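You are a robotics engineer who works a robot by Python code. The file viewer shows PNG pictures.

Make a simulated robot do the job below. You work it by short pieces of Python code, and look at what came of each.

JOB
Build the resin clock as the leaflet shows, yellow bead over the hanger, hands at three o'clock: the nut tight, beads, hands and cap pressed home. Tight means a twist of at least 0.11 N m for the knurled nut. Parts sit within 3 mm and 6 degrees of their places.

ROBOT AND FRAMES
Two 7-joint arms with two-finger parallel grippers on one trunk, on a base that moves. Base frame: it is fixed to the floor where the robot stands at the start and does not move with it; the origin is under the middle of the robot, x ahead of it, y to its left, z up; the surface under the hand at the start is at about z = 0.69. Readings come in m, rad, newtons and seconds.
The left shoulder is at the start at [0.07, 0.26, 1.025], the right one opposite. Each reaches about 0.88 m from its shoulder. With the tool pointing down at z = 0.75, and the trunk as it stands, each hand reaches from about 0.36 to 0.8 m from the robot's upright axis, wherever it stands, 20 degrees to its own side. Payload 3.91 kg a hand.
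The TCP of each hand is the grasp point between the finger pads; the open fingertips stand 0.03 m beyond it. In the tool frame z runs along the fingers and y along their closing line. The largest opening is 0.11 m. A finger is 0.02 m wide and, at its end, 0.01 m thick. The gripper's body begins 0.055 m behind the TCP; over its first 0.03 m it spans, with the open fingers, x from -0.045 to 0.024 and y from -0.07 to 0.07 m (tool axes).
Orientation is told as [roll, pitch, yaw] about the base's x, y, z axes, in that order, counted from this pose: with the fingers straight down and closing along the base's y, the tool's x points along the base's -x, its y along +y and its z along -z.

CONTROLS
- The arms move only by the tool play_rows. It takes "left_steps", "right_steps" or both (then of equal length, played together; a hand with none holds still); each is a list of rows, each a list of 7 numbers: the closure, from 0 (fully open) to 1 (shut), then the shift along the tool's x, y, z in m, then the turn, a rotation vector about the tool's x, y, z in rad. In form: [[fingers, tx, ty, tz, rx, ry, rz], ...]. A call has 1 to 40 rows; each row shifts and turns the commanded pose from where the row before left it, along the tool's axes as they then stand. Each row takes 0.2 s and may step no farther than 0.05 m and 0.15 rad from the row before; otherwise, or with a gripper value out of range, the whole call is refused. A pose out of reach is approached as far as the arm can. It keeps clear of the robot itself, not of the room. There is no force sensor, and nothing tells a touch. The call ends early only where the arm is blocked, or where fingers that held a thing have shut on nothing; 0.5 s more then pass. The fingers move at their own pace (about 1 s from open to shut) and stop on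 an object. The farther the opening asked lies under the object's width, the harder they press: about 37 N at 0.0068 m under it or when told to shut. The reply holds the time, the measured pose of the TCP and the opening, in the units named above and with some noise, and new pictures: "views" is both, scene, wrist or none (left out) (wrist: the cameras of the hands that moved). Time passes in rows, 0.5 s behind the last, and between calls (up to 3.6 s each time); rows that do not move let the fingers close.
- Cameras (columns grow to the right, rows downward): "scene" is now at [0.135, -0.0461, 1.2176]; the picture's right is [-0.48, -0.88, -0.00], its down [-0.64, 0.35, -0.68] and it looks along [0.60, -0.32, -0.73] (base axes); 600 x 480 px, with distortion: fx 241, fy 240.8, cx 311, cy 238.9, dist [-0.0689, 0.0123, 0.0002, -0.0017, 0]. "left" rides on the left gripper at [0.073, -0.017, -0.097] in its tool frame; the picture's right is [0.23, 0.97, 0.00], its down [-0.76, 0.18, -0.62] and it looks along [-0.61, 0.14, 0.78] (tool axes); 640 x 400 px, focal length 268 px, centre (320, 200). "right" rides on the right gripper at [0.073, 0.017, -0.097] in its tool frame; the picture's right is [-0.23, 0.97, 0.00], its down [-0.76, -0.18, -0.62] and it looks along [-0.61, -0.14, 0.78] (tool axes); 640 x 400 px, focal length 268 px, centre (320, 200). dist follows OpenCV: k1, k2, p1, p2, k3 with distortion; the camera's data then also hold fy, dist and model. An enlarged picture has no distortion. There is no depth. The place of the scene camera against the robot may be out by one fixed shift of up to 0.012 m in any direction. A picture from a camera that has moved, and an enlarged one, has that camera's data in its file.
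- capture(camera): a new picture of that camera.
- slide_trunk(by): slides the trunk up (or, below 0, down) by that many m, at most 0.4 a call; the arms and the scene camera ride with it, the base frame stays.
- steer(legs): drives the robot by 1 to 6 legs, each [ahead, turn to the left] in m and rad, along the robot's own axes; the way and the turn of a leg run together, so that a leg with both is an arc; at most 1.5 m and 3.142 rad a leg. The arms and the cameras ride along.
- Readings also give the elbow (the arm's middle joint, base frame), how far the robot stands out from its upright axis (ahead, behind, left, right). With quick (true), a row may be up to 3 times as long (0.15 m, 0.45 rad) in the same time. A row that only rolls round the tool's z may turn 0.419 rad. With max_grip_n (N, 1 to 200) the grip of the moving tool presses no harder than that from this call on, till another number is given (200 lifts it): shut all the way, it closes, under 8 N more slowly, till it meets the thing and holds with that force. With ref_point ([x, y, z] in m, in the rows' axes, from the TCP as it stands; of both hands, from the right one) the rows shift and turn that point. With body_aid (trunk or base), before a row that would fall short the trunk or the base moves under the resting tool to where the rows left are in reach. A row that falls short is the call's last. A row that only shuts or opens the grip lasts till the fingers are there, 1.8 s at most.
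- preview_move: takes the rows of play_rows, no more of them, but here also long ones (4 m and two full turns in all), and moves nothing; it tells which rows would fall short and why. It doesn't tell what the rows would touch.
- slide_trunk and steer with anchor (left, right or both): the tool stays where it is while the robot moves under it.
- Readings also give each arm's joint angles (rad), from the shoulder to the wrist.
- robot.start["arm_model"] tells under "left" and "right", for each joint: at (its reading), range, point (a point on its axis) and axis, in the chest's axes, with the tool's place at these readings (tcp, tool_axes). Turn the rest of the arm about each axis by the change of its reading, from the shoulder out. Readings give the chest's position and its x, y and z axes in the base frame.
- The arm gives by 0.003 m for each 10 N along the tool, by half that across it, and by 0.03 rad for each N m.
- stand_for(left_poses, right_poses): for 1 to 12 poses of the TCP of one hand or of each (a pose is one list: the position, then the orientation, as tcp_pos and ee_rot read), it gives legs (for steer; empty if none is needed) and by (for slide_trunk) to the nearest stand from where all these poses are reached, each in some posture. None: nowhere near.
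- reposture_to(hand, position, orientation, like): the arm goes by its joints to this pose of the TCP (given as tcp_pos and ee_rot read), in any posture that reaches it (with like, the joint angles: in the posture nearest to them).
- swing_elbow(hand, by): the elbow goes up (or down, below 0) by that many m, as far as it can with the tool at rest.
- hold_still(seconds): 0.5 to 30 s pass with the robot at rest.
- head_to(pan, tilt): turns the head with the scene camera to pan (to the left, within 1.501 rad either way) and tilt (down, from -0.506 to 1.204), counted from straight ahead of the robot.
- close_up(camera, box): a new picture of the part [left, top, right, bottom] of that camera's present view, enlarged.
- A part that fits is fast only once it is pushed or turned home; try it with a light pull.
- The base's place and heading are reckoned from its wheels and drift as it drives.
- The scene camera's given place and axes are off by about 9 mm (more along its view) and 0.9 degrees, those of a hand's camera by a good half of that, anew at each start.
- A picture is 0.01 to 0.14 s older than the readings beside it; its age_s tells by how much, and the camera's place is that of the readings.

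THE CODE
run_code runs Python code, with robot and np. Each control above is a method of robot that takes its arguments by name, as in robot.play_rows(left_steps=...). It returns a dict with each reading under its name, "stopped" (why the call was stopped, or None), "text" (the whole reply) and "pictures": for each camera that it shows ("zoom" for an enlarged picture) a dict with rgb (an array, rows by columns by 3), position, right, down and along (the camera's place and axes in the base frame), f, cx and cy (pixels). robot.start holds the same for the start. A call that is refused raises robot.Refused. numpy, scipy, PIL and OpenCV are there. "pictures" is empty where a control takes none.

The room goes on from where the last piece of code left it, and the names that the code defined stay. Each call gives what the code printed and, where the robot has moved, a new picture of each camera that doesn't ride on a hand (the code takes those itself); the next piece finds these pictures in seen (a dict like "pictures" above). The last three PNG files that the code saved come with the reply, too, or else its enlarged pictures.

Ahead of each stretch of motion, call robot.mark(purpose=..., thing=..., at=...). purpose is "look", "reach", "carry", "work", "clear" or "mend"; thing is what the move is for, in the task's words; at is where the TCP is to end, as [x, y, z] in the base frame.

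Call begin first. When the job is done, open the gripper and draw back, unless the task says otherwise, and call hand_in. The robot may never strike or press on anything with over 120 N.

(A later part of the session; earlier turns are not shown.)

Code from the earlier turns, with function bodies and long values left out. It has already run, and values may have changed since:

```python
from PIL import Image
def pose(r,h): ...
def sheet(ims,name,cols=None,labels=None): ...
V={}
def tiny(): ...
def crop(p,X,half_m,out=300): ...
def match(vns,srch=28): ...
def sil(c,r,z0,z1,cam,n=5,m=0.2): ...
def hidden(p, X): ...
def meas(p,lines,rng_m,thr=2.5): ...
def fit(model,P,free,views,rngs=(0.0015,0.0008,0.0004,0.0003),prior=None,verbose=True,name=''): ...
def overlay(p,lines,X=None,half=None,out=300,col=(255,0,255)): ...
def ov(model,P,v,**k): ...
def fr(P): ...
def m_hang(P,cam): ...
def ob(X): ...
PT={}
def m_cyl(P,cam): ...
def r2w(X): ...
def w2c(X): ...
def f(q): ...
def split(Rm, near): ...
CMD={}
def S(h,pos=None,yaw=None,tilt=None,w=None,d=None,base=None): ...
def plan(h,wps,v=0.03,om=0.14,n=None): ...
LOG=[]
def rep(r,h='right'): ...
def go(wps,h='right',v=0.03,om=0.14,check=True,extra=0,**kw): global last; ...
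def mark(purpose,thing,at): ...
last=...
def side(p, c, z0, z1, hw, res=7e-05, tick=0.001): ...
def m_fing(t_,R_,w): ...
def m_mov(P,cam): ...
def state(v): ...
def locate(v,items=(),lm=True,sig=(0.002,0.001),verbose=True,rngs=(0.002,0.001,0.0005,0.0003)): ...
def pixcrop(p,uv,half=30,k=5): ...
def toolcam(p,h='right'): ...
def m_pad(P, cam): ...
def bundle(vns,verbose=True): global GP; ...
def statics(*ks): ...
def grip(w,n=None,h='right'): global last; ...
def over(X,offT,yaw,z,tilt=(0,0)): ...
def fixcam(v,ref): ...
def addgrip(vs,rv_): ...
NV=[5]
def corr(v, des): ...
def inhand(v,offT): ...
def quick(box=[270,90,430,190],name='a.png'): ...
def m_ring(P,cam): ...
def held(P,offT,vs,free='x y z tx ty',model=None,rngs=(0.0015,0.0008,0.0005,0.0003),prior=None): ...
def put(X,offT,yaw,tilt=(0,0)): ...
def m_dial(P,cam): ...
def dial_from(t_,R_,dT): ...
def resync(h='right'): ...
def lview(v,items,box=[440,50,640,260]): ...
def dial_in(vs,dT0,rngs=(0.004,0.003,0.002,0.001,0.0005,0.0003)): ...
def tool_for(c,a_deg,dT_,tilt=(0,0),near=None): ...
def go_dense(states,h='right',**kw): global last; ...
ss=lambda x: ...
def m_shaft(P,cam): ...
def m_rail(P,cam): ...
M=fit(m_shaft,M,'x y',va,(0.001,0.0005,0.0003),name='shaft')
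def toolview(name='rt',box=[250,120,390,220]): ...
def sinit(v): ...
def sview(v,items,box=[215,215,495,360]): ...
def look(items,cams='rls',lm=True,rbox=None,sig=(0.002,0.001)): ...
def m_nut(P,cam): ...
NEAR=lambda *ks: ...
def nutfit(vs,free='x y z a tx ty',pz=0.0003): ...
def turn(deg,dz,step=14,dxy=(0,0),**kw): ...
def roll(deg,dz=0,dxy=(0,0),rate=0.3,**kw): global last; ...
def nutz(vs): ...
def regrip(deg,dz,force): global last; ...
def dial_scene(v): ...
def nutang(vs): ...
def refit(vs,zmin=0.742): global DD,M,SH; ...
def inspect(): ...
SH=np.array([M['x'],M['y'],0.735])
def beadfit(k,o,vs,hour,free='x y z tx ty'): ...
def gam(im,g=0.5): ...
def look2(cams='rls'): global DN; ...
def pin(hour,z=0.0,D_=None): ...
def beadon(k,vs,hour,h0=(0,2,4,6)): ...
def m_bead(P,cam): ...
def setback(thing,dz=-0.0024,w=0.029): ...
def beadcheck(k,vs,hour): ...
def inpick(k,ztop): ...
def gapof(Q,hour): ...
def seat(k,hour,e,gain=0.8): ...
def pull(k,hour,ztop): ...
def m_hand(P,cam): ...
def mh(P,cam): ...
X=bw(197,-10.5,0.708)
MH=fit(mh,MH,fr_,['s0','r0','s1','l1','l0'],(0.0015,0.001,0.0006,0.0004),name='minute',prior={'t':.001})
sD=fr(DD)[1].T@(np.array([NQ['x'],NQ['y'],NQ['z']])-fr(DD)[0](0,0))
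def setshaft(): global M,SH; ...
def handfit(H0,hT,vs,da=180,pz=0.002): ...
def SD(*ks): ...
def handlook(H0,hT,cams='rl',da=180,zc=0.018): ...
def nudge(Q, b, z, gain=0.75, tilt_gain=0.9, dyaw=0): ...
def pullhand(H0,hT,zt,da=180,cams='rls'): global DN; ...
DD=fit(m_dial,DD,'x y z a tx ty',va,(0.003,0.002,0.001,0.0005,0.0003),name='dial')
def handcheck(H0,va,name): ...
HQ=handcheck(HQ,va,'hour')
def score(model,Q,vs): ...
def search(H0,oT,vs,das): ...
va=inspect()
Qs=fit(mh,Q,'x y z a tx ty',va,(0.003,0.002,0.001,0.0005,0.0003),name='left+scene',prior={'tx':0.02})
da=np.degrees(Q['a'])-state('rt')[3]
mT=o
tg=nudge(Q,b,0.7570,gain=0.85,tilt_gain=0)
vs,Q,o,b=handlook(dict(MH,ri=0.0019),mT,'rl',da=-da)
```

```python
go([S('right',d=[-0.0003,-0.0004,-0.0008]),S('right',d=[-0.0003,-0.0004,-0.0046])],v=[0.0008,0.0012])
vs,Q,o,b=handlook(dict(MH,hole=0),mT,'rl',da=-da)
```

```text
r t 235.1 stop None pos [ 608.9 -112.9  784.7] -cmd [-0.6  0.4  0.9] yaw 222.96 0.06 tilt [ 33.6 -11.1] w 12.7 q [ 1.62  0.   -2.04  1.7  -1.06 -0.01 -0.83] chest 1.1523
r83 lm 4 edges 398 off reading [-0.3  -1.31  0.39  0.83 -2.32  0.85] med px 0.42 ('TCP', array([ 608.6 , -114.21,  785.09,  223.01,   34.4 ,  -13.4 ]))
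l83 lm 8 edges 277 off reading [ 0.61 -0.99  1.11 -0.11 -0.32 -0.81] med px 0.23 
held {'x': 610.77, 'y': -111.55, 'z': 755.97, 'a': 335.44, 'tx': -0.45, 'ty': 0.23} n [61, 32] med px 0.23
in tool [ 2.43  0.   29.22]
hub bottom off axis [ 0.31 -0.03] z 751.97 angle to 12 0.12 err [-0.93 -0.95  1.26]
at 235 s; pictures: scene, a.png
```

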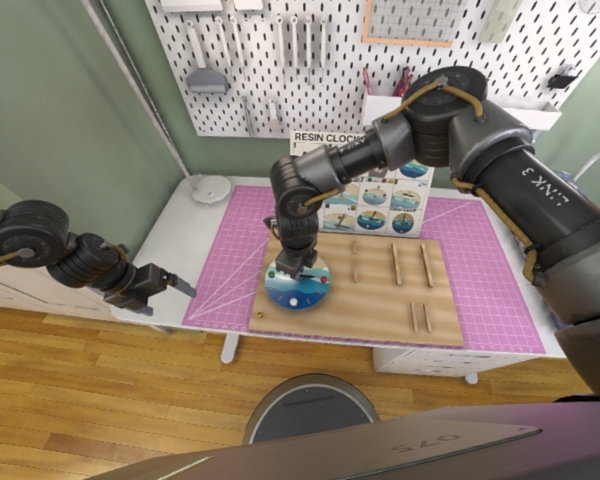

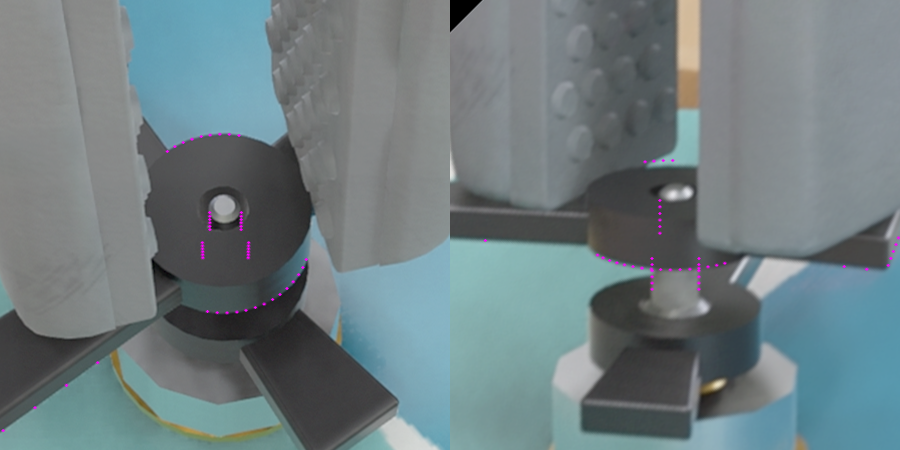

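```python
go([S('right',d=[-0.00015,0,-0.0054])],v=0.0012)
vs,Q,o,b=handlook(dict(MH,hole=0),mT,'rl',da=-da,zc=0.014)
```

```text
r t 236.2 stop None pos [ 608.2 -113.9  781.5] -cmd [-1.2 -0.6  3.1] yaw 222.96 0.06 tilt [ 33.6 -11.1] w 12.7 q [ 1.61  0.   -2.05  1.69 -1.06 -0.02 -0.83] chest 1.1523
r84 lm 3 edges 409 off reading [-0.06 -0.13 -0.72  0.35 -3.31  0.69] med px 0.42 ('TCP', array([ 608.14, -114.03,  780.78,  223.01,   33.93,  -14.39]))
l84 lm 8 edges 280 off reading [ 0.55 -0.82  1.15 -0.14 -0.55 -0.5 ] med px 0.3 
held {'x': 610.34, 'y': -111.45, 'z': 751.56, 'a': 335.56, 'tx': -0.14, 'ty': -0.38} n [60, 37] med px 0.32
in tool [ 2.39  0.05 29.32]
hub bottom off axis [-0.07  0.09] z 747.56 angle to 12 0.23 err [-1.24 -0.77  2.36]
at 236 s; pictures: scene, a.png
```

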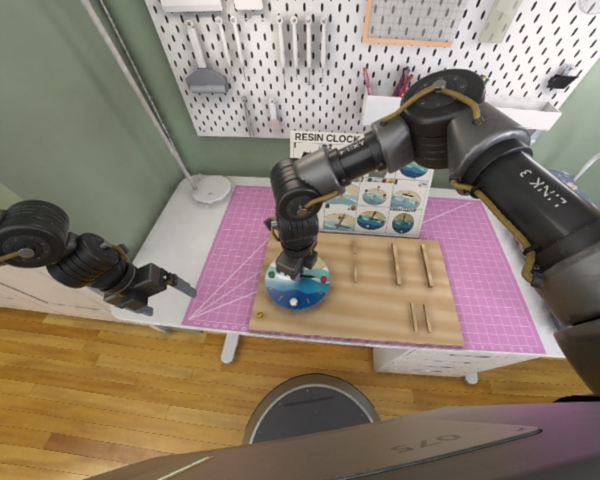

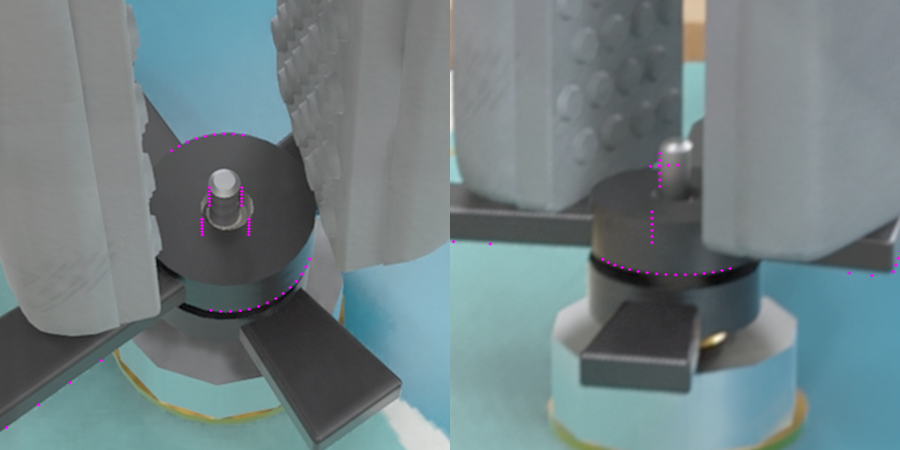

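```python
tg=S('right',d=[0,0,-0.0048]);mark('work','minute hand',tg)
go([tg],v=0.0013)
vs,Q,o,b=handlook(dict(MH,hole=0),mT,'rl',da=-da,zc=0.014)
```

```text
r t 237.2 stop None pos [ 608.3 -114.3  779.3] -cmd [-1.1 -1.   5.7] yaw 222.96 0.06 tilt [ 33.5 -13.9] w 12.7 q [ 1.61  0.   -2.05  1.69 -1.05 -0.02 -0.83] chest 1.1527
r85 lm 3 edges 411 off reading [-0.03  0.13  0.46 -0.04 -3.12  0.5 ] med px 0.4 ('TCP', array([ 608.27, -114.17,  779.76,  222.99,   33.43,  -17.03]))
l85 lm 8 edges 277 off reading [-0.19 -0.68  1.1  -0.2  -1.84 -0.39] med px 0.25 
held {'x': 610.51, 'y': -111.55, 'z': 750.66, 'a': 335.52, 'tx': -1.28, 'ty': -0.06} n [59, 36] med px 0.23
in tool [ 2.4  -0.01 29.2 ]
hub bottom off axis [ 0.07 -0.09] z 746.66 angle to 12 0.19 err [-1.11 -0.91  6.13]
at 237 s; pictures: scene, a.png
```

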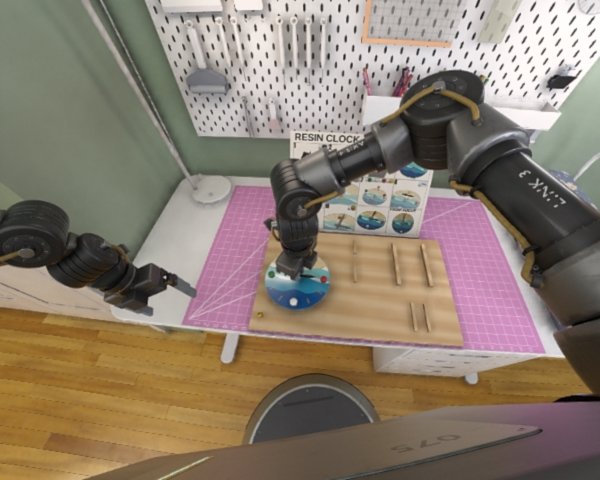

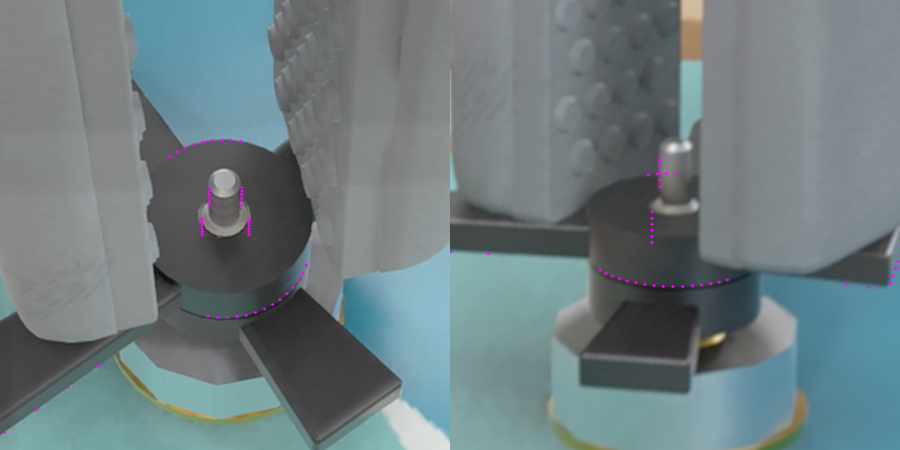

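```python
MQ=Q;vs,Q=pullhand(MQ,mT,0.7801)
```

```text
r t 238.0 stop None pos [ 608.4 -114.2  779.7] -cmd [-1.  -0.9 -0.4] yaw 222.96 0.06 tilt [ 33.6 -11.1] w 12.7 q [ 1.61  0.   -2.05  1.69 -1.06 -0.02 -0.83] chest 1.1533
r86 lm 3 edges 53 off reading [-0.6   0.7  -1.11  0.48 -0.05 -0.  ] med px 0.33 ('TCP', array([ 607.8 , -113.5 ,  778.59,  222.96,   34.04,  -11.15]))
l86 lm 8 edges 52 off reading [-0.04 -2.27  0.41  2.72 -0.68 -1.52] med px 0.25 
s86 lm 105 edges 53 off reading [ 0.18 -0.12 -0.32  0.21  0.   -0.08] med px 0.11 
dial {'x': 610.02, 'y': -111.04, 'z': 731.79, 'a': -24.63, 'tx': 0.24, 'ty': -0.16} n [82, 141, 118] med px 0.39
hand {'x': 610.37, 'y': -110.54, 'z': 750.54, 'a': 335.41, 'tx': -0.2, 'ty': -0.34} n [59, 30, 0] med px 0.33
hub top on dial [ 0.12  0.69 18.75] was 18.62 in tool [ 3.01  0.07 28.16]
at 238 s; pictures: scene, a.png
```

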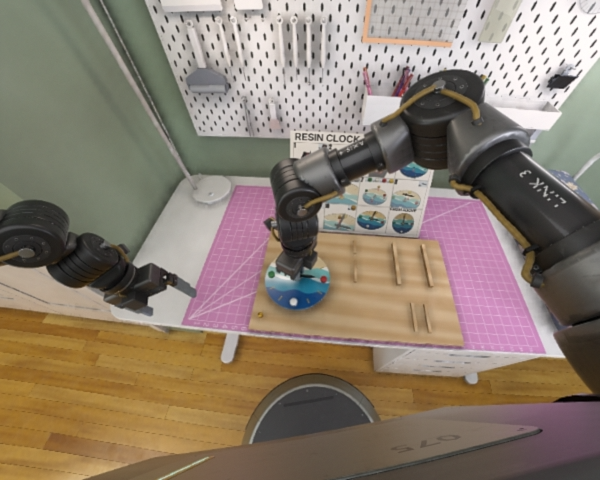

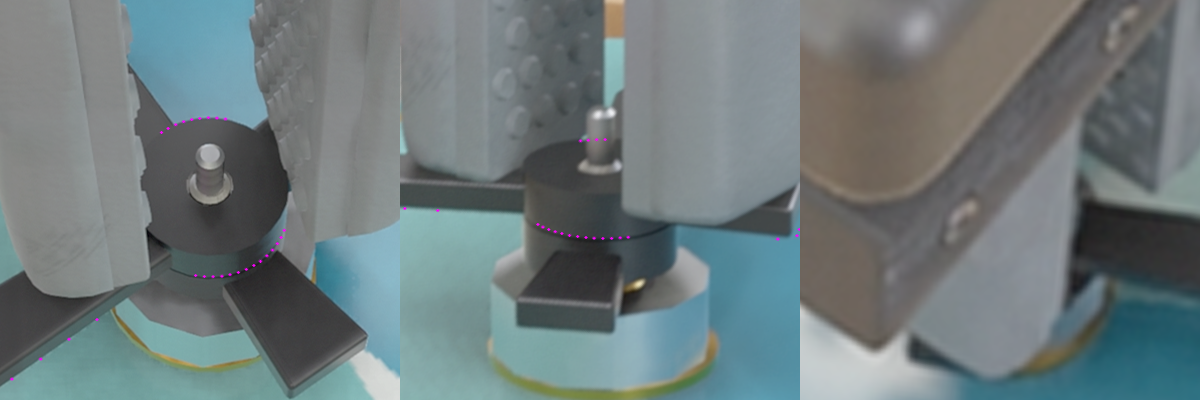

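```python
vs,Q=pullhand(MQ,mT,0.7816)
```

```text
time_s: 239.1
left_tcp_pos: [0.6212, 0.2065, 0.8011]
left_ee_rot: [0.246, -0.048, 3.126]
left_width: 0.1101
left_joint angles: [1.604, 0.967, -2.023, 2.114, -0.97, -0.077, -0.323]
left_elbow: [0.5654, 0.4755, 1.1499]
right_tcp_pos: [0.6086, -0.1141, 0.7841]
right_ee_rot: [-0.017, 0.031, -2.394]
right_width: 0.0015
right_joint angles: [1.628, 0.0, -2.065, 1.698, -1.04, -0.014, -0.819]
right_elbow: [0.5618, -0.3255, 1.1622]
right joints allow a turn about the tool's z of: [3.84, -2.269]
trunk travel left (down, up): [-0.665, 0.275]
robot x, y, heading: [0.1626, -0.0133, -0.187]
stands out: [0.539, 0.284, 0.632, 0.327]
chest position: [0.1631, -0.0146, 1.1544]
chest axes: [[0.9833, -0.1818, -0.0001], [0.1818, 0.9833, -0.0001], [0.0001, 0.0001, 1.0]]
head pan, tilt: [-0.15, 0.948]
stopped in row 1 (right hand): the held thing left the tool; the commanded pose is now the measured one
r t 239.1 stop stopped in row 1 (right hand): the held thing left the tool; the commanded pose is now the measured one pos [ 608.6 -114.1  784.1] -cmd [-0.8 -0.8  2.5] yaw 222.85 -0.05 tilt [ 33.5 -11.2] w 1.5 q [ 1.63  0.   -2.06  1.7  -1.04 -0.01 -0.82] chest 1.1544
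r87 lm 1 edges 53 off reading [-2.    0.42 -2.41  0.3   0.18  0.04] med px 0.28 ('TCP', array([ 606.6 , -113.68,  781.69,  222.85,   33.84,  -10.99]))
l87 lm 8 edges 52 off reading [ 0.12 -2.09  0.08  1.82 -0.33 -1.3 ] med px 0.21 
s87 lm 104 edges 52 off reading [ 0.6  -0.11 -0.4   0.21  0.38 -0.05] med px 0.12 
dial {'x': 610.02, 'y': -111.14, 'z': 731.88, 'a': -24.68, 'tx': 0.17, 'ty': -0.14} n [56, 140, 121] med px 0.26
hand {'x': 610.11, 'y': -109.94, 'z': 750.97, 'a': 335.1, 'tx': -1.25, 'ty': 0.81} n [53, 38, 0] med px 0.55
hub top on dial [-0.4   1.2  19.09] was 18.62 in tool [ 4.17  0.18 30.87]
at 239 s; pictures: scene, a.png
```

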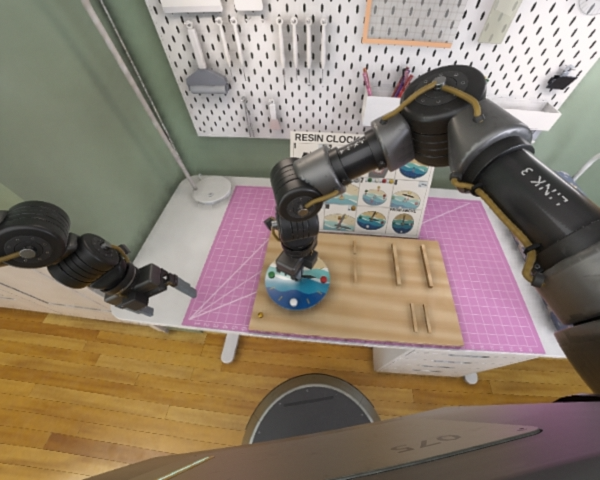

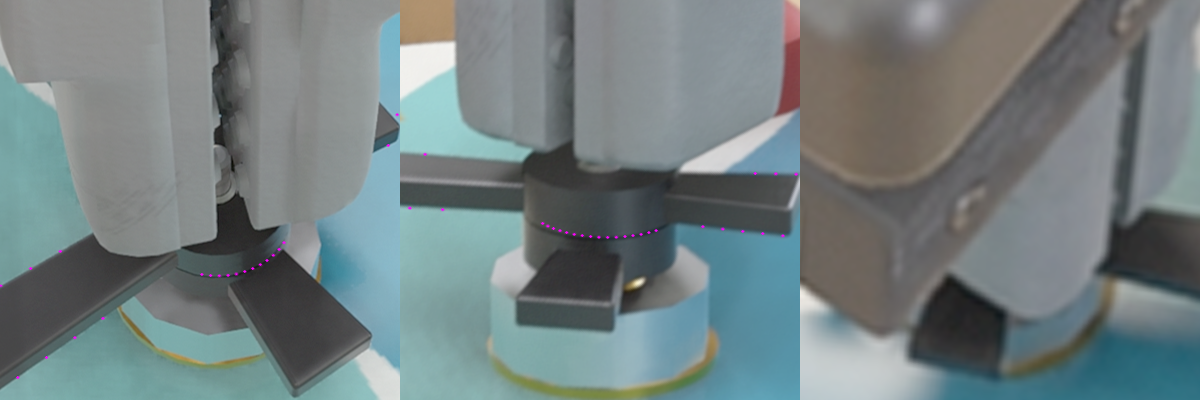

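```python
resync()
mark('clear','minute hand',CMD['right']+[0,0,0.012,0,0,0,0])
grip(0.024,20)
W_=PT['cap'];gW=S('right',[W_['x'],W_['y'],0.7363],208,[0,0],0.024);gW[:3]+=[0.0005,0.0003,0]
mark('reach','cap',gW)
go([S('right',d=[0,0.001,0.011]),S('right',[0.578,-0.045,0.79],215,[0.01,0]),S('right',d=[0.001,-0.002,0.026],base=gW),S('right',d=[0,0,0.006],base=gW),gW],v=[0.006,0.024,0.02,0.008,0.0035])
LOOSE=[]
vs=look(NEAR('cap'),'r',sig=(0.001,0.0004));t_,R_=V[vs[0]]['toolfit'];o=R_.T@(np.array([W_['x'],W_['y'],W_['z']])-t_);print('cap in tool',o*1000)
va=inspect();DD=fit(m_dial,DD,'x y z a tx ty',va,(0.003,0.002,0.001,0.0005,0.0003),name='dial');DN=DD;setshaft()
HQ=handcheck(HQ,va,'hour');MQ=handcheck(MQ,va,'minute')
sheet([crop(V[vs[0]],[W_['x'],W_['y'],.71],0.03,450),gam(side(va[1],SH,0.727,0.7585,0.018),.7)],'a.png')
```

```text
r t 239.6 stop None pos [ 608.8 -114.   784. ] -cmd [ 0.2  0.1 -0.1] yaw 222.85 -0.0 tilt [ 32.1 -12.5] w 24.5 q [ 1.63 -0.   -2.06  1.7  -1.04 -0.01 -0.82] chest 1.1544
r t 242.6 stop None pos [551.2   7.8 736.2] -cmd [ 0.1 -0.1 -0.1] yaw 208.17 0.17 tilt [-0.8 -2.7] w 24.5 q [ 1.44 -0.31 -2.    1.5  -1.17 -0.1  -0.43] chest 1.1563
r88 lm 9 edges 53 off reading [-0.84 -0.64 -1.51  6.38  0.11 -0.31] med px 0.3 ('TCP', array([550.36,   7.16, 734.69, 208.15,   5.56,  -2.6 ]))
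cap in tool [ 0.28509067 -0.17551427 22.16261059]
s88 lm 23 edges 0 off reading [ 0.12 -1.09 -0.17  1.22  0.02  0.23] med px 0.07 
l88 lm 15 edges 0 off reading [ 0.54 -1.48 -0.93 -1.61  1.17 -2.31] med px 0.29 
dial {'x': 609.76, 'y': -111.34, 'z': 732.28, 'a': -24.71, 'tx': -0.11, 'ty': -0.08} n [150, 142] med px 0.23
hour {'x': 610.24, 'y': -111.53, 'z': 746.38, 'a': -114.66, 'tx': -0.58, 'ty': -0.42} n [68, 60] med px 0.5
hour hub top on dial [-0.02  0.02 14.1 ] angle to 12 -89.96
minute {'x': 610.39, 'y': -111.66, 'z': 750.93, 'a': 335.47, 'tx': -1.46, 'ty': 0.51} n [84, 51] med px 0.29
minute hub top on dial [ 0.17 -0.04 18.65] angle to 12 0.18
at 243 s; pictures: scene, a.png
```

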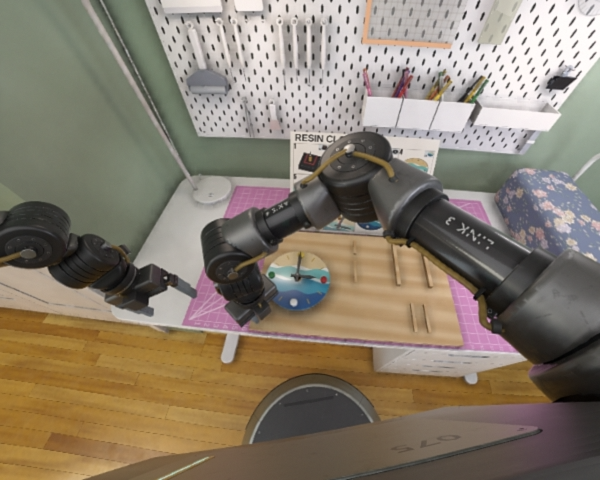

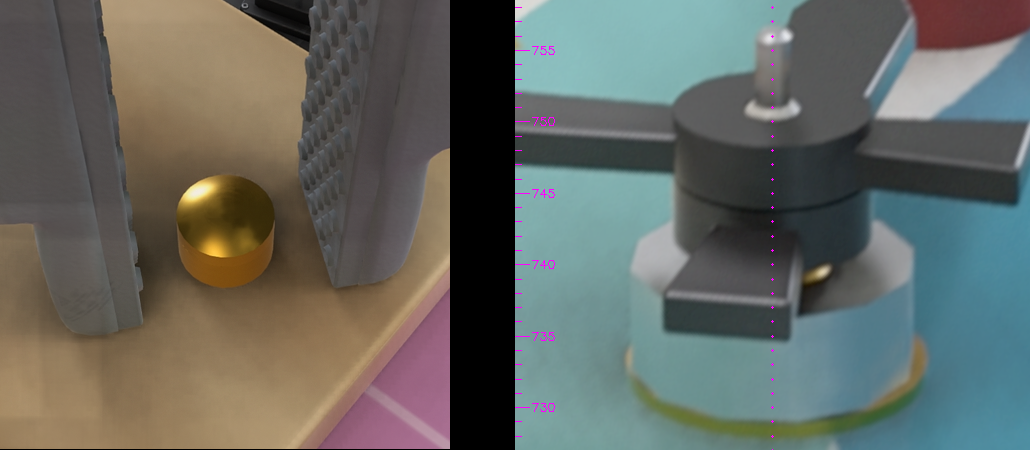

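```python
PT['cap'].update(r=0.0065,h=0.0079)
a=S('right',d=[0,0,0.0016]);go_dense([a,S('right',w=0,base=a)],max_grip_n=6);xg=-0.0008
cT=inpick('cap',0.0245)
M['zmin']=0.751
def capfit(vs,cT,zc=0.02):
    Q,o=held(PT['cap'],cT,vs,model=m_bead,rngs=(0.002,0.001,0.0006,0.0003));b=fr(dict(Q,a=0))[0](0,0,-0.0079)
    print('cap bottom off axis',((b-SH)[:2]*1000).round(2),'z',round(b[2]*1000,2),'over dial',round((b[2]-DD['z'])*1000,2),'err',((state(vs[0])-CMD['right'])[:3]*1000).round(2))
    sheet([overlay(v,m_bead(Q,V[v]['position'])+m_shaft(M,V[v]['position']),X=SH+[0,0,zc],half=0.016,out=450) for v in vs],'a.png');return Q,o,b
def SDH(): return SD()+[(mh,dict(HQ,hole=0)),(mh,dict(MQ,hole=0))]
if 0.011<last['right_width']<0.0135:
    YC=244
    tg=put([SH[0],SH[1],0.7675],cT,YC)-np.array([-0.0011,-0.0008,0.0014,0,0,0,0])
    up=S('right',d=[0.001,-0.003,0.022]);mid=(up+tg)/2;mid[2]=0.792
    mark('carry','cap',tg-[0,0,0.008,0,0,0,0])
    go([up,mid,S('right',d=[-0.004,0.008,0.004],base=tg,yaw=YC-1),S('right',d=[0,0,0.002],base=tg),tg],v=[0.009,0.024,0.022,0.005,0.0015])
    vs=look(SDH(),'rl');Q,o,b=capfit(vs,cT)
```

```text
r t 244.5 stop None pos [550.8   8.7 737.6] -cmd [-0.3  0.8 -0.3] yaw 208.17 0.17 tilt [-0.8 -2.7] w 12.6 q [ 1.44 -0.31 -2.    1.51 -1.18 -0.1  -0.42] chest 1.1563
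cap {'x': 550.63, 'y': 8.56} n [30] med px 0.27
in tool [-0.26498786 -0.00891458 24.5010522 ]
r t 247.3 stop None pos [ 610.3 -110.1  791.3] -cmd [-1.2  0.4  0.7] yaw 243.63 -0.37 tilt [1.8 3.6] w 12.7 q [ 1.63 -0.03 -2.04  1.66 -1.09  0.02 -1.18] chest 1.1563
r89 lm 2 edges 398 off reading [ 0.56 -0.55 -0.92 -1.98 -2.68  1.72] med px 0.37 ('TCP', array([ 610.86, -110.65,  790.38,  243.73,   -0.21,    0.9 ]))
l89 lm 8 edges 340 off reading [ 0.48 -1.25 -1.01 -2.69  0.61 -2.08] med px 0.29 
held {'x': 610.65, 'y': -110.92, 'z': 765.76, 'tx': 0.3, 'ty': 0.1} n [30, 20] med px 0.36
in tool [-0.32 -0.05 24.62]
cap bottom off axis [0.37 0.69] z 757.86 over dial 25.58 err [-0.62 -0.11 -0.22]
at 247 s; pictures: scene, a.png
```

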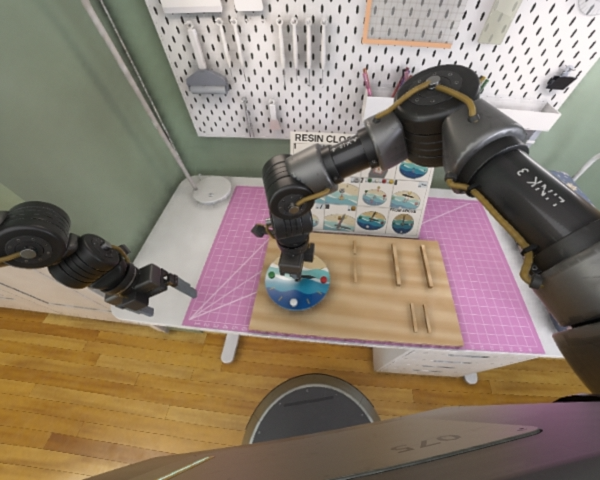

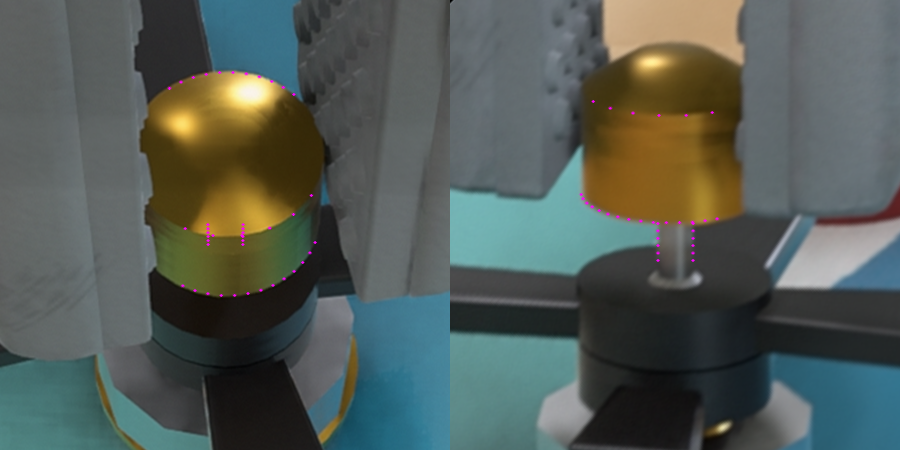

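```python
cT=o
go([S('right',d=[-0.00025,-0.0005,-0.0009])],v=0.0006)
vs=look(SDH(),'rl');Q,o,b=capfit(vs,cT)
```

```text
r t 248.2 stop None pos [ 611.3 -111.   789. ] -cmd [ 0.1  0.  -0.7] yaw 244.21 0.21 tilt [2.7 0.9] w 12.7 q [ 1.63 -0.03 -2.04  1.66 -1.09  0.02 -1.2 ] chest 1.1563
r90 lm 3 edges 398 off reading [-0.99 -0.38  0.8  -3.14 -0.31  0.53] med px 0.38 ('TCP', array([ 610.31, -111.38,  789.8 ,  244.24,   -0.47,    0.62]))
l90 lm 8 edges 341 off reading [ 0.52 -1.25 -1.   -2.52  1.6  -2.19] med px 0.28 
held {'x': 610.12, 'y': -111.65, 'z': 765.21, 'tx': 0.3, 'ty': 0.11} n [30, 20] med px 0.34
in tool [-0.3  -0.04 24.59]
cap bottom off axis [-0.15 -0.03] z 757.31 over dial 25.03 err [-0.93 -0.35  0.1 ]
at 248 s; pictures: scene, a.png
```

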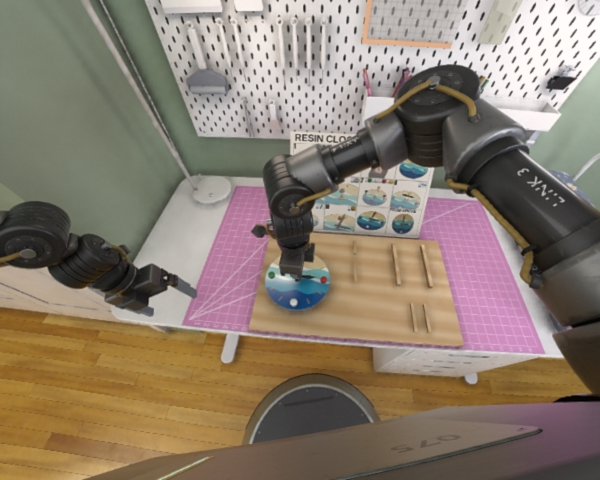

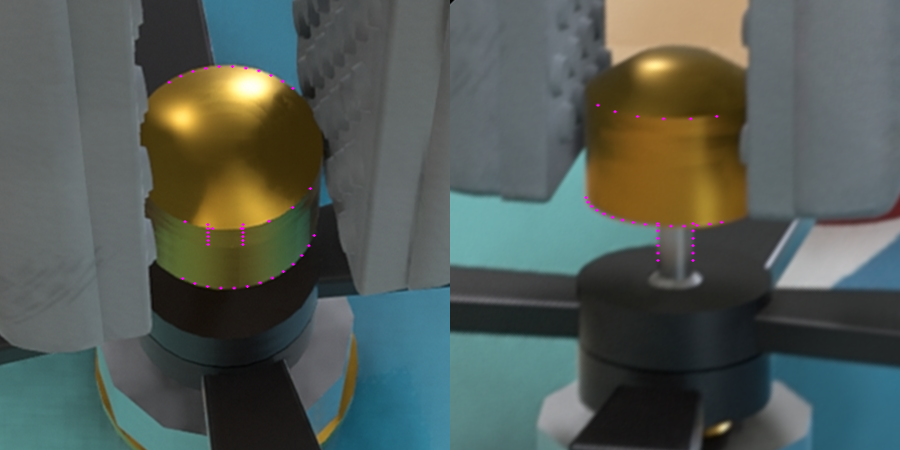

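```python
go([S('right',d=[0.00005,0,-0.0062])],v=0.0011)
vs=look(SDH(),'rl');Q,o,b=capfit(vs,cT,0.017)
```

```text
r t 249.5 stop None pos [ 611.3 -110.4  784.7] -cmd [0.  0.6 1.2] yaw 244.21 0.21 tilt [2.7 0.9] w 12.7 q [ 1.62 -0.03 -2.05  1.66 -1.09  0.01 -1.2 ] chest 1.1563
r91 lm 2 edges 399 off reading [-0.82 -1.23  0.26 -2.44 -0.2   0.43] med px 0.39 ('TCP', array([ 610.48, -111.63,  784.96,  244.23,    0.23,    0.73]))
l91 lm 8 edges 297 off reading [ 0.47 -1.15 -0.98 -2.65  0.96 -1.73] med px 0.25 
held {'x': 610.25, 'y': -111.97, 'z': 760.16, 'tx': 0.5, 'ty': 0.16} n [30, 19] med px 0.23
in tool [-0.41 -0.05 24.8 ]
cap bottom off axis [-0.04 -0.33] z 752.26 over dial 19.98 err [-0.8  -0.59  1.46]
at 250 s; pictures: scene, a.png
```

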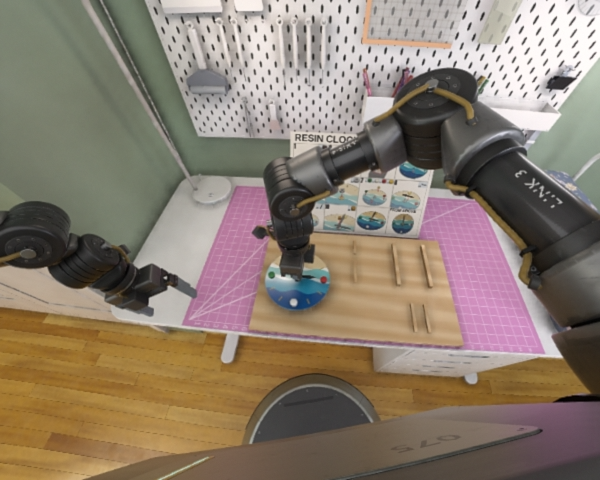

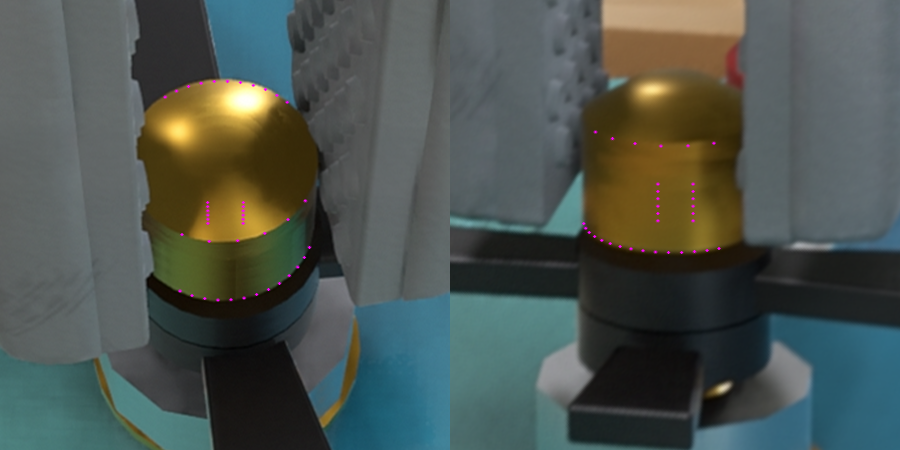

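```python
tg=S('right',d=[0,0.0001,-0.005]);mark('work','cap',tg)
grip(0.0,16)
go([tg],v=0.0014)
vs=look(SDH(),'rl');Q,o,b=capfit(vs,cT,0.017)
```

```text
r t 250.0 stop None pos [ 611.3 -110.3  784.7] -cmd [0.  0.7 1.2] yaw 244.21 0.21 tilt [2.7 0.9] w 12.5 q [ 1.62 -0.03 -2.05  1.66 -1.09  0.01 -1.2 ] chest 1.1563
r t 251.0 stop None pos [ 610.6 -111.2  783. ] -cmd [-0.7 -0.3  4.5] yaw 244.21 0.21 tilt [ 4.  -0.8] w 12.9 q [ 1.61 -0.03 -2.05  1.65 -1.08  0.01 -1.21] chest 1.1554
r92 lm 2 edges 391 off reading [-0.13 -0.39  0.06 -3.58 -0.69  0.53] med px 0.39 ('TCP', array([ 610.47, -111.59,  783.06,  244.24,    0.46,   -1.53]))
l92 lm 6 edges 285 off reading [ 0.54 -1.07 -0.59 -2.    0.22 -1.59] med px 0.25 
held {'x': 610.3, 'y': -111.92, 'z': 760.0, 'tx': 0.45, 'ty': 0.44} n [30, 16] med px 0.25
in tool [-0.4  -0.03 23.07]
cap bottom off axis [-0.02 -0.29] z 752.1 over dial 19.82 err [-0.82 -0.65  4.56]
at 251 s; pictures: scene, a.png
```

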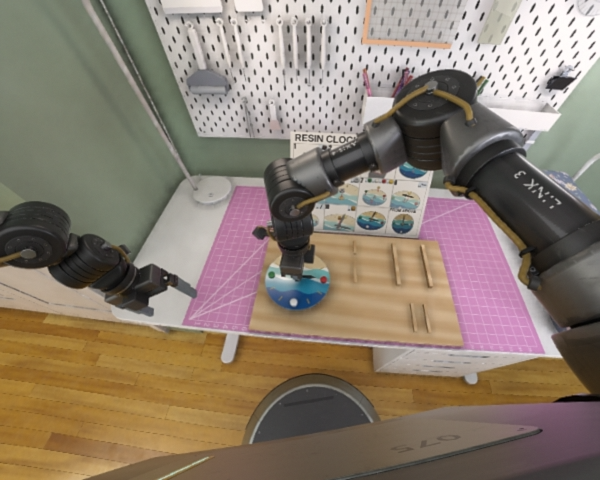

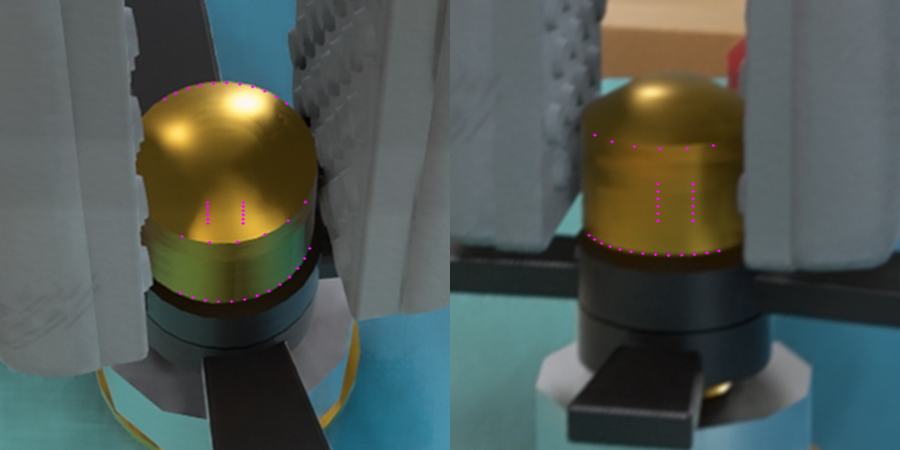

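```python
cT=o
grip(0.0,34)
go([S('right',d=[0,0,-0.003])],v=0.001)
vs=look(SDH(),'rl');Q,o,b=capfit(vs,cT,0.017)
```

```text
r t 251.5 stop None pos [ 611.9 -110.6  782.1] -cmd [0.6 0.3 3.6] yaw 244.26 0.26 tilt [ 4.  -0.8] w 11.8 q [ 1.61 -0.03 -2.05  1.65 -1.08  0.   -1.21] chest 1.1554
r t 252.5 stop None pos [ 612.  -110.2  781. ] -cmd [0.7 0.7 5.5] yaw 244.26 0.26 tilt [ 5.8 -1.7] w 11.8 q [ 1.61 -0.03 -2.05  1.65 -1.08  0.   -1.21] chest 1.1555
r93 lm 2 edges 393 off reading [-1.63 -1.01  0.43 -5.19 -2.44 -0.63] med px 0.39 ('TCP', array([ 610.37, -111.21,  781.43,  244.23,    0.65,   -4.15]))
l93 lm 8 edges 296 off reading [ 0.49 -1.13 -0.53 -2.23 -0.27 -2.08] med px 0.27 
held {'x': 610.31, 'y': -111.54, 'z': 759.11, 'tx': -0.27, 'ty': 0.27} n [27, 16] med px 0.17
in tool [-0.38  0.01 22.32]
cap bottom off axis [ 0.01 -0.  ] z 751.21 over dial 18.93 err [-0.91 -0.27  5.93]
at 253 s; pictures: scene, a.png
```

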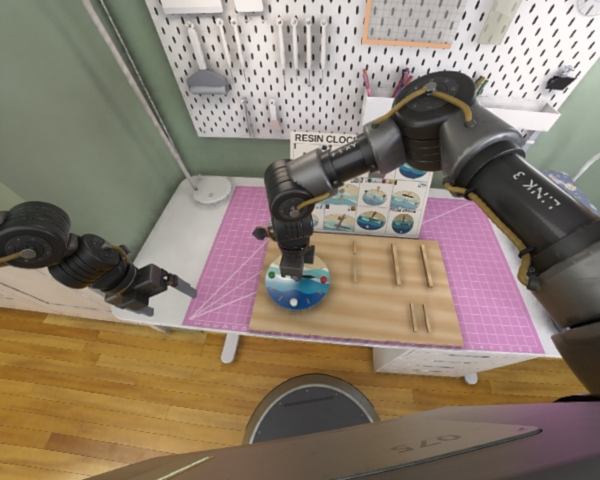

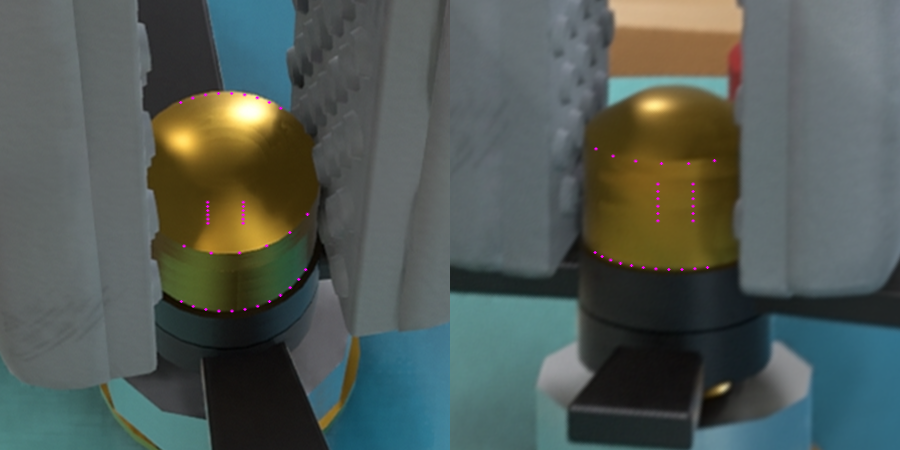

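```python
cT=o;tg=S('right');tg[2]=0.7829
go([tg],v=0.002,max_grip_n=3)
vs=look(SDH(),'rls');Q,o,b=capfit(vs[:2],cT,0.017)
locate(vs[2],[],verbose=False);DN=fit(m_dial,DD,'x y z a tx ty',vs[2:],(0.003,0.002,0.001,0.0005,0.0003),name='dial by scene')
```

```text
r t 253.7 stop None pos [ 611.9 -110.7  781.4] -cmd [ 0.6  0.2 -1.5] yaw 244.26 0.26 tilt [0. 0.] w 12.8 q [ 1.61 -0.03 -2.05  1.65 -1.09  0.   -1.2 ] chest 1.156
r94 lm 2 edges 401 off reading [ -1.41  -0.18  -0.03 -14.59   1.88   0.09] med px 0.4 ('TCP', array([ 610.49, -110.88,  781.37,  244.27,  -14.59,    1.88]))
l94 lm 8 edges 286 off reading [  2.29   1.94  -5.13 -11.8    4.33  -0.79] med px 0.29 
s94 lm 105 edges 330 off reading [-0.56  0.53 -1.01 -0.74 -1.16  0.16] med px 0.32 
held {'x': 610.22, 'y': -111.64, 'z': 759.14, 'tx': 0.23, 'ty': 0.58} n [29, 16] med px 0.27
in tool [-0.49 -0.02 22.24]
cap bottom off axis [-0.12 -0.03] z 751.24 over dial 18.96 err [-0.79  0.06 -1.53]
dial by scene {'x': 609.97, 'y': -111.61, 'z': 732.44, 'a': -24.63, 'tx': 0.73, 'ty': -0.37} n [129] med px 0.13
at 254 s; pictures: scene, a.png
```

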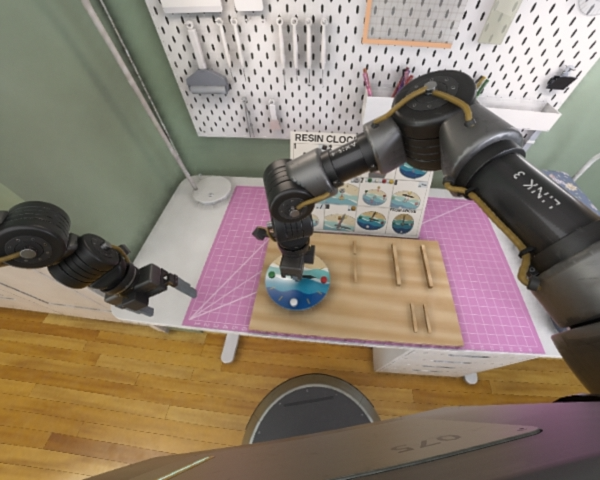

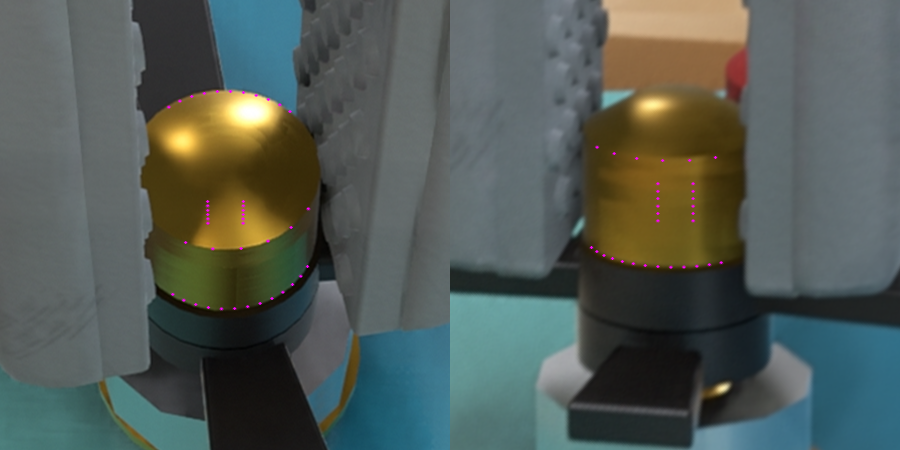

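```python
import glob,os,re
fs=sorted(glob.glob('/workdir/runs/start0/**/*zoom.png',recursive=True),key=lambda f:int(re.findall(r'(\d+)_zoom',f)[0]));print(len(fs),fs[:2],fs[-2:])
print(os.listdir('/workdir/runs/start0')[:20])
if fs: print(Image.open(fs[-1]).info)
for h,c,r in LOG:
    if h=='right' and 95<r['time_s']<143:
        t_,R_=pose(r,'right');y,tl=split(R_,c[3]);print(r['time_s'],'cmd yaw',round(c[3],1),'lag',round(y-c[3],2),'w',r['right_width'],'j7',r['right_joint angles'][6])
```

```text
4691 ['/workdir/runs/start0/pics/002_zoom.png', '/workdir/runs/start0/pics/003_zoom.png'] ['/workdir/runs/start0/pics/5302_zoom.png', '/workdir/runs/start0/pics/5303_zoom.png']
['l1.png', 's3.png', 'now.json', '.link', 'r1.png', 'f3.png', 'mr0.png', 't.png', 'leaf.png', 'l2.png', 'm0.pkl', '.new', 'a.png', 'l3.png', '.mark', 'f2.png', '.shown', 's2.png', 's1.png', 'b2.png']
{}
95.5 cmd yaw 332.0 lag 0.04 w 0.0185 j7 -2.752
97.4 cmd yaw 332.0 lag 0.04 w 0.0185 j7 -2.77
98.7 cmd yaw 332.0 lag 0.21 w 0.018 j7 -2.779
101.3 cmd yaw 246.0 lag -0.25 w 0.018 j7 -1.3
105.1 cmd yaw 10.0 lag -0.09 w 0.018 j7 2.784
109.0 cmd yaw 333.0 lag 0.36 w 0.0289 j7 -2.669
110.8 cmd yaw 333.0 lag 0.24 w 0.0186 j7 -2.665
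114.8 cmd yaw 10.0 lag -0.26 w 0.018 j7 2.786
118.8 cmd yaw 340.0 lag 0.4 w 0.0289 j7 -2.78
120.3 cmd yaw 340.0 lag 0.29 w 0.0193 j7 -2.779
124.0 cmd yaw 66.0 lag 0.0 w 0.0183 j7 1.836
126.0 cmd yaw 10.0 lag -0.14 w 0.0183 j7 2.786
128.1 cmd yaw 130.0 lag 0.12 w 0.0292 j7 0.808
129.7 cmd yaw 130.0 lag 0.23 w 0.0187 j7 0.808
131.6 cmd yaw 110.0 lag 0.01 w 0.0187 j7 1.148
133.1 cmd yaw 66.0 lag -0.17 w 0.0187 j7 1.864
134.6 cmd yaw 16.0 lag 0.21 w 0.0187 j7 2.688
136.8 cmd yaw 136.0 lag 0.42 w 0.0293 j7 0.709
138.3 cmd yaw 136.0 lag 0.31 w 0.0193 j7 0.707
139.7 cmd yaw 114.0 lag 0.25 w 0.0183 j7 1.073
140.0 cmd yaw 114.0 lag 0.36 w 0.018 j7 1.07
141.2 cmd yaw 90.0 lag 0.47 w 0.018 j7 1.456
142.0 cmd yaw 90.0 lag 0.18 w 0.0299 j7 1.457
at 254 s; pictures: none, as the robot has not moved
```

```python
import inspect as _insp
setback('cap',-0.0015,0.030)
mark('clear','cap',np.array([0.55,-0.27,0.87,244,0,0,0.11]))
r=go([S('right',d=[0,0,0.035],w=0.045), S('right',[0.55,-0.27,0.87],w=0.11)])
print(r['text'][:900] if isinstance(r,dict) else r)
print(CMD['right'])
```

```text
r t 254.8 stop None pos [ 610.  -111.7  781.4] -cmd [-1.3 -0.8 -0. ] yaw 244.21 0.21 tilt [-0.9 -1.8] w 29.8 q [ 1.61 -0.03 -2.05  1.65 -1.09  0.   -1.2 ] chest 1.1561
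r t 256.9 stop None pos [ 548.3 -272.3  868.9] -cmd [-1.7 -2.3 -1.1] yaw 244.32 0.32 tilt [ 6.3 -3. ] w 109.8 q [ 1.83  0.45 -2.03  2.17 -1.15  0.   -1.21] chest 1.1549
time_s: 256.9
left_tcp_pos: [0.6194, 0.2052, 0.8011]
left_ee_rot: [0.246, -0.047, 3.126]
left_width: 0.1101
left_joint angles: [1.606, 0.967, -2.021, 2.115, -0.972, -0.075, -0.321]
left_elbow: [0.5682, 0.4772, 1.1489]
right_tcp_pos: [0.5483, -0.2723, 0.8689]
right_ee_rot: [0.0, 0.007, -2.019]
right_width: 0.1098
right_joint angles: [1.826, 0.449, -2.026, 2.168, -1.154, 0.0, -1.21]
right_elbow: [0.4953, -0.4845, 1.2277]
right joints allow a turn about the tool's z of: [4.189, -1.745]
trunk travel left (down, up): [-0.665, 0.275]
robot x, y, heading: [0.1626, -0.0133, -0.187]
stands out: [0.508, 0.284, 0.632, 0.473]
chest position: [0.1632, -0.0159, 1.1549]
chest axes: [[0.9833, -0.1818, -0.0002], [0.1818, 0.9833, 0.0001], [0.0001, -0.0001, 1.0]]
head pan, tilt: [-0.15, 0.948]
[  0.55  -0.27   0.87 244.     0.     0.     0.11]
at 257 s; pictures: scene
```

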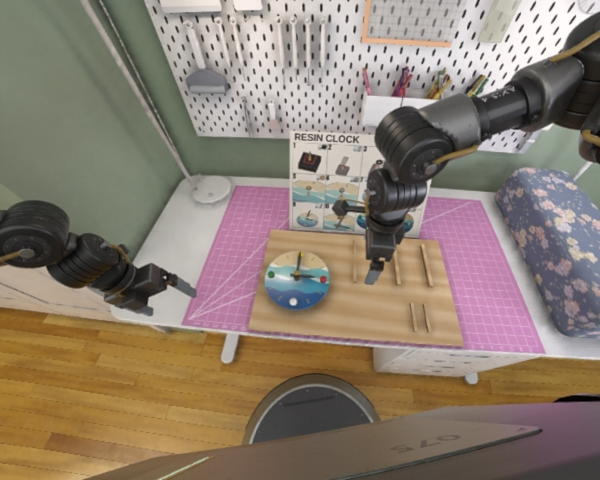

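```python
print(DD, HQ, MQ, SH)
z1=robot.close_up(camera='scene',box=[247,240,347,320])['pictures']['zoom']
z2=robot.close_up(camera='scene',box=[280,125,440,253])['pictures']['zoom']
from PIL import Image
Image.fromarray(z1['rgb']).save('a.png')
Image.fromarray(z2['rgb']).save('b.png')
```

```text
{'x': 0.6097550704870661, 'y': -0.11134036147004299, 'z': 0.7322782239248091, 'a': -0.43120174529317395, 'tx': -0.0019957502593396454, 'ty': -0.0014441261929705115, 'r': 0.08766846294737371, 'h': 0.006440882263917556, 'ri': 0.004236831877800248, 't0': 0.06500628852019161, 't1': 0.07924140743981631, 'tw': 0.001203905505035236, 'pr': 0.07093196934534245, 'rp': 0.0023852754320977192, 'hp': 0.005349227910420371} {'x': 0.6102391905068236, 'y': -0.11153131930154832, 'z': 0.7463779807671432, 'a': -2.0012666798827063, 'r': 0.006945452035222549, 'ri': 0.002687215387942402, 'h': 0.003932882421706221, 't': 0.002573678047995273, 'w0': 0.003012022816445757, 'w1': 0.004701931229783613, 'l1': 0.03501351118044829, 'l': 0.04962660036829843, 'lt': 0.0179082931388381, 'w2': 0.0031711947453366236, 'w3': 0.0043963872807391705, 'hole': 0, 'tx': -0.010103990983052539, 'ty': -0.00733468908664095} {'x': 0.6103857307474879, 'y': -0.11166212562898277, 'z': 0.750934559878685, 'a': 5.855041707220293, 'r': 0.007000820022644615, 'ri': 0.0017602841746038832, 'h': 0.003971834037333627, 't': 0.002513894280932161, 'w0': 0.0029467378450468524, 'w1': 0.004691764259222862, 'l1': 0.05456005504039346, 'l': 0.07724744590299647, 'lt': 0.01790466976805871, 'w2': 0.003038989811747015, 'w3': 0.004295896465618813, 'hole': 0, 'tx': -0.02553462249823713, 'ty': 0.008943061993337614} [ 0.61025956 -0.1115727   0.735     ]
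at 257 s; pictures: a.png, b.png
```

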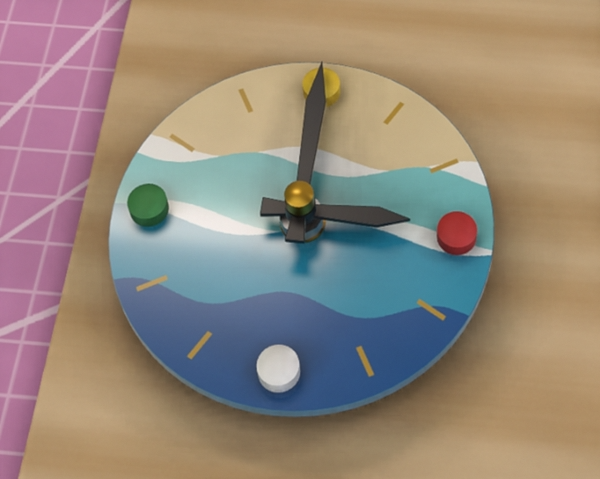

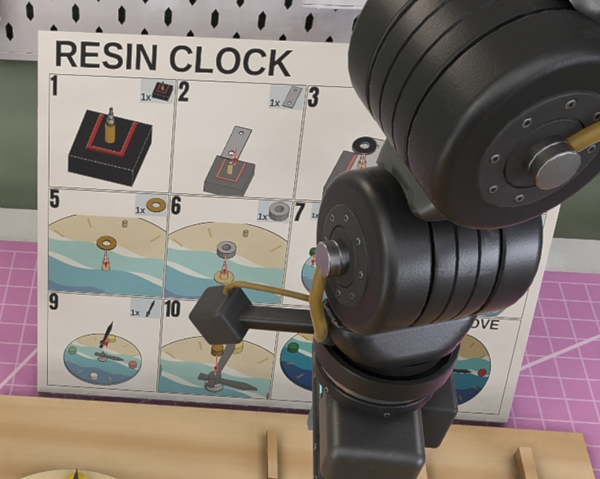

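```python
NV[0]+=1
va=inspect()
D0=dict(DD)
DD=fit(m_dial,DD,'x y z a tx ty',va,name='dial')
print({k:round(DD[k]-D0[k],5) for k in 'x y z a tx ty'.split()})
setshaft()
for k,hr in (('yellow',12),('red',3),('white',6),('green',9)):
    try: beadcheck(k,va,hr)
    except Exception as e: print(k,'err',e)
H2=handcheck(HQ,va,'hour');M2=handcheck(MQ,va,'minute')
X=fr(DD)[0](sD[0],sD[1],0.019+0.0079)
Q=fit(m_bead,dict(PT['cap'],x=X[0],y=X[1],z=X[2],tx=0,ty=0),'x y z',va,(0.0012,0.0008,0.0005,0.0003),name='cap')
print('cap off',((np.array([Q['x'],Q['y'],Q['z']])-X)*1000).round(2))
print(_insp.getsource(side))
sheet([side(v,SH,0.725,0.765,0.02) for v in va],'a.png')
```

```text
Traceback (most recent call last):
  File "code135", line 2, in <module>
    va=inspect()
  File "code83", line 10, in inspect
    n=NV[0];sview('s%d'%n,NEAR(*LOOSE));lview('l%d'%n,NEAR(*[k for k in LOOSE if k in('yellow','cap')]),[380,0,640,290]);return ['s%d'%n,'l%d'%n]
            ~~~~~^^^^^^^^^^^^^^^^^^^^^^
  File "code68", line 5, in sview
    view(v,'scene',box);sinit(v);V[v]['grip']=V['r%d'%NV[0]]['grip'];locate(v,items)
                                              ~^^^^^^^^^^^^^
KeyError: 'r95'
at 257 s; pictures: 5315_zoom.png, 5316_zoom.png, 5317_zoom.png
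```

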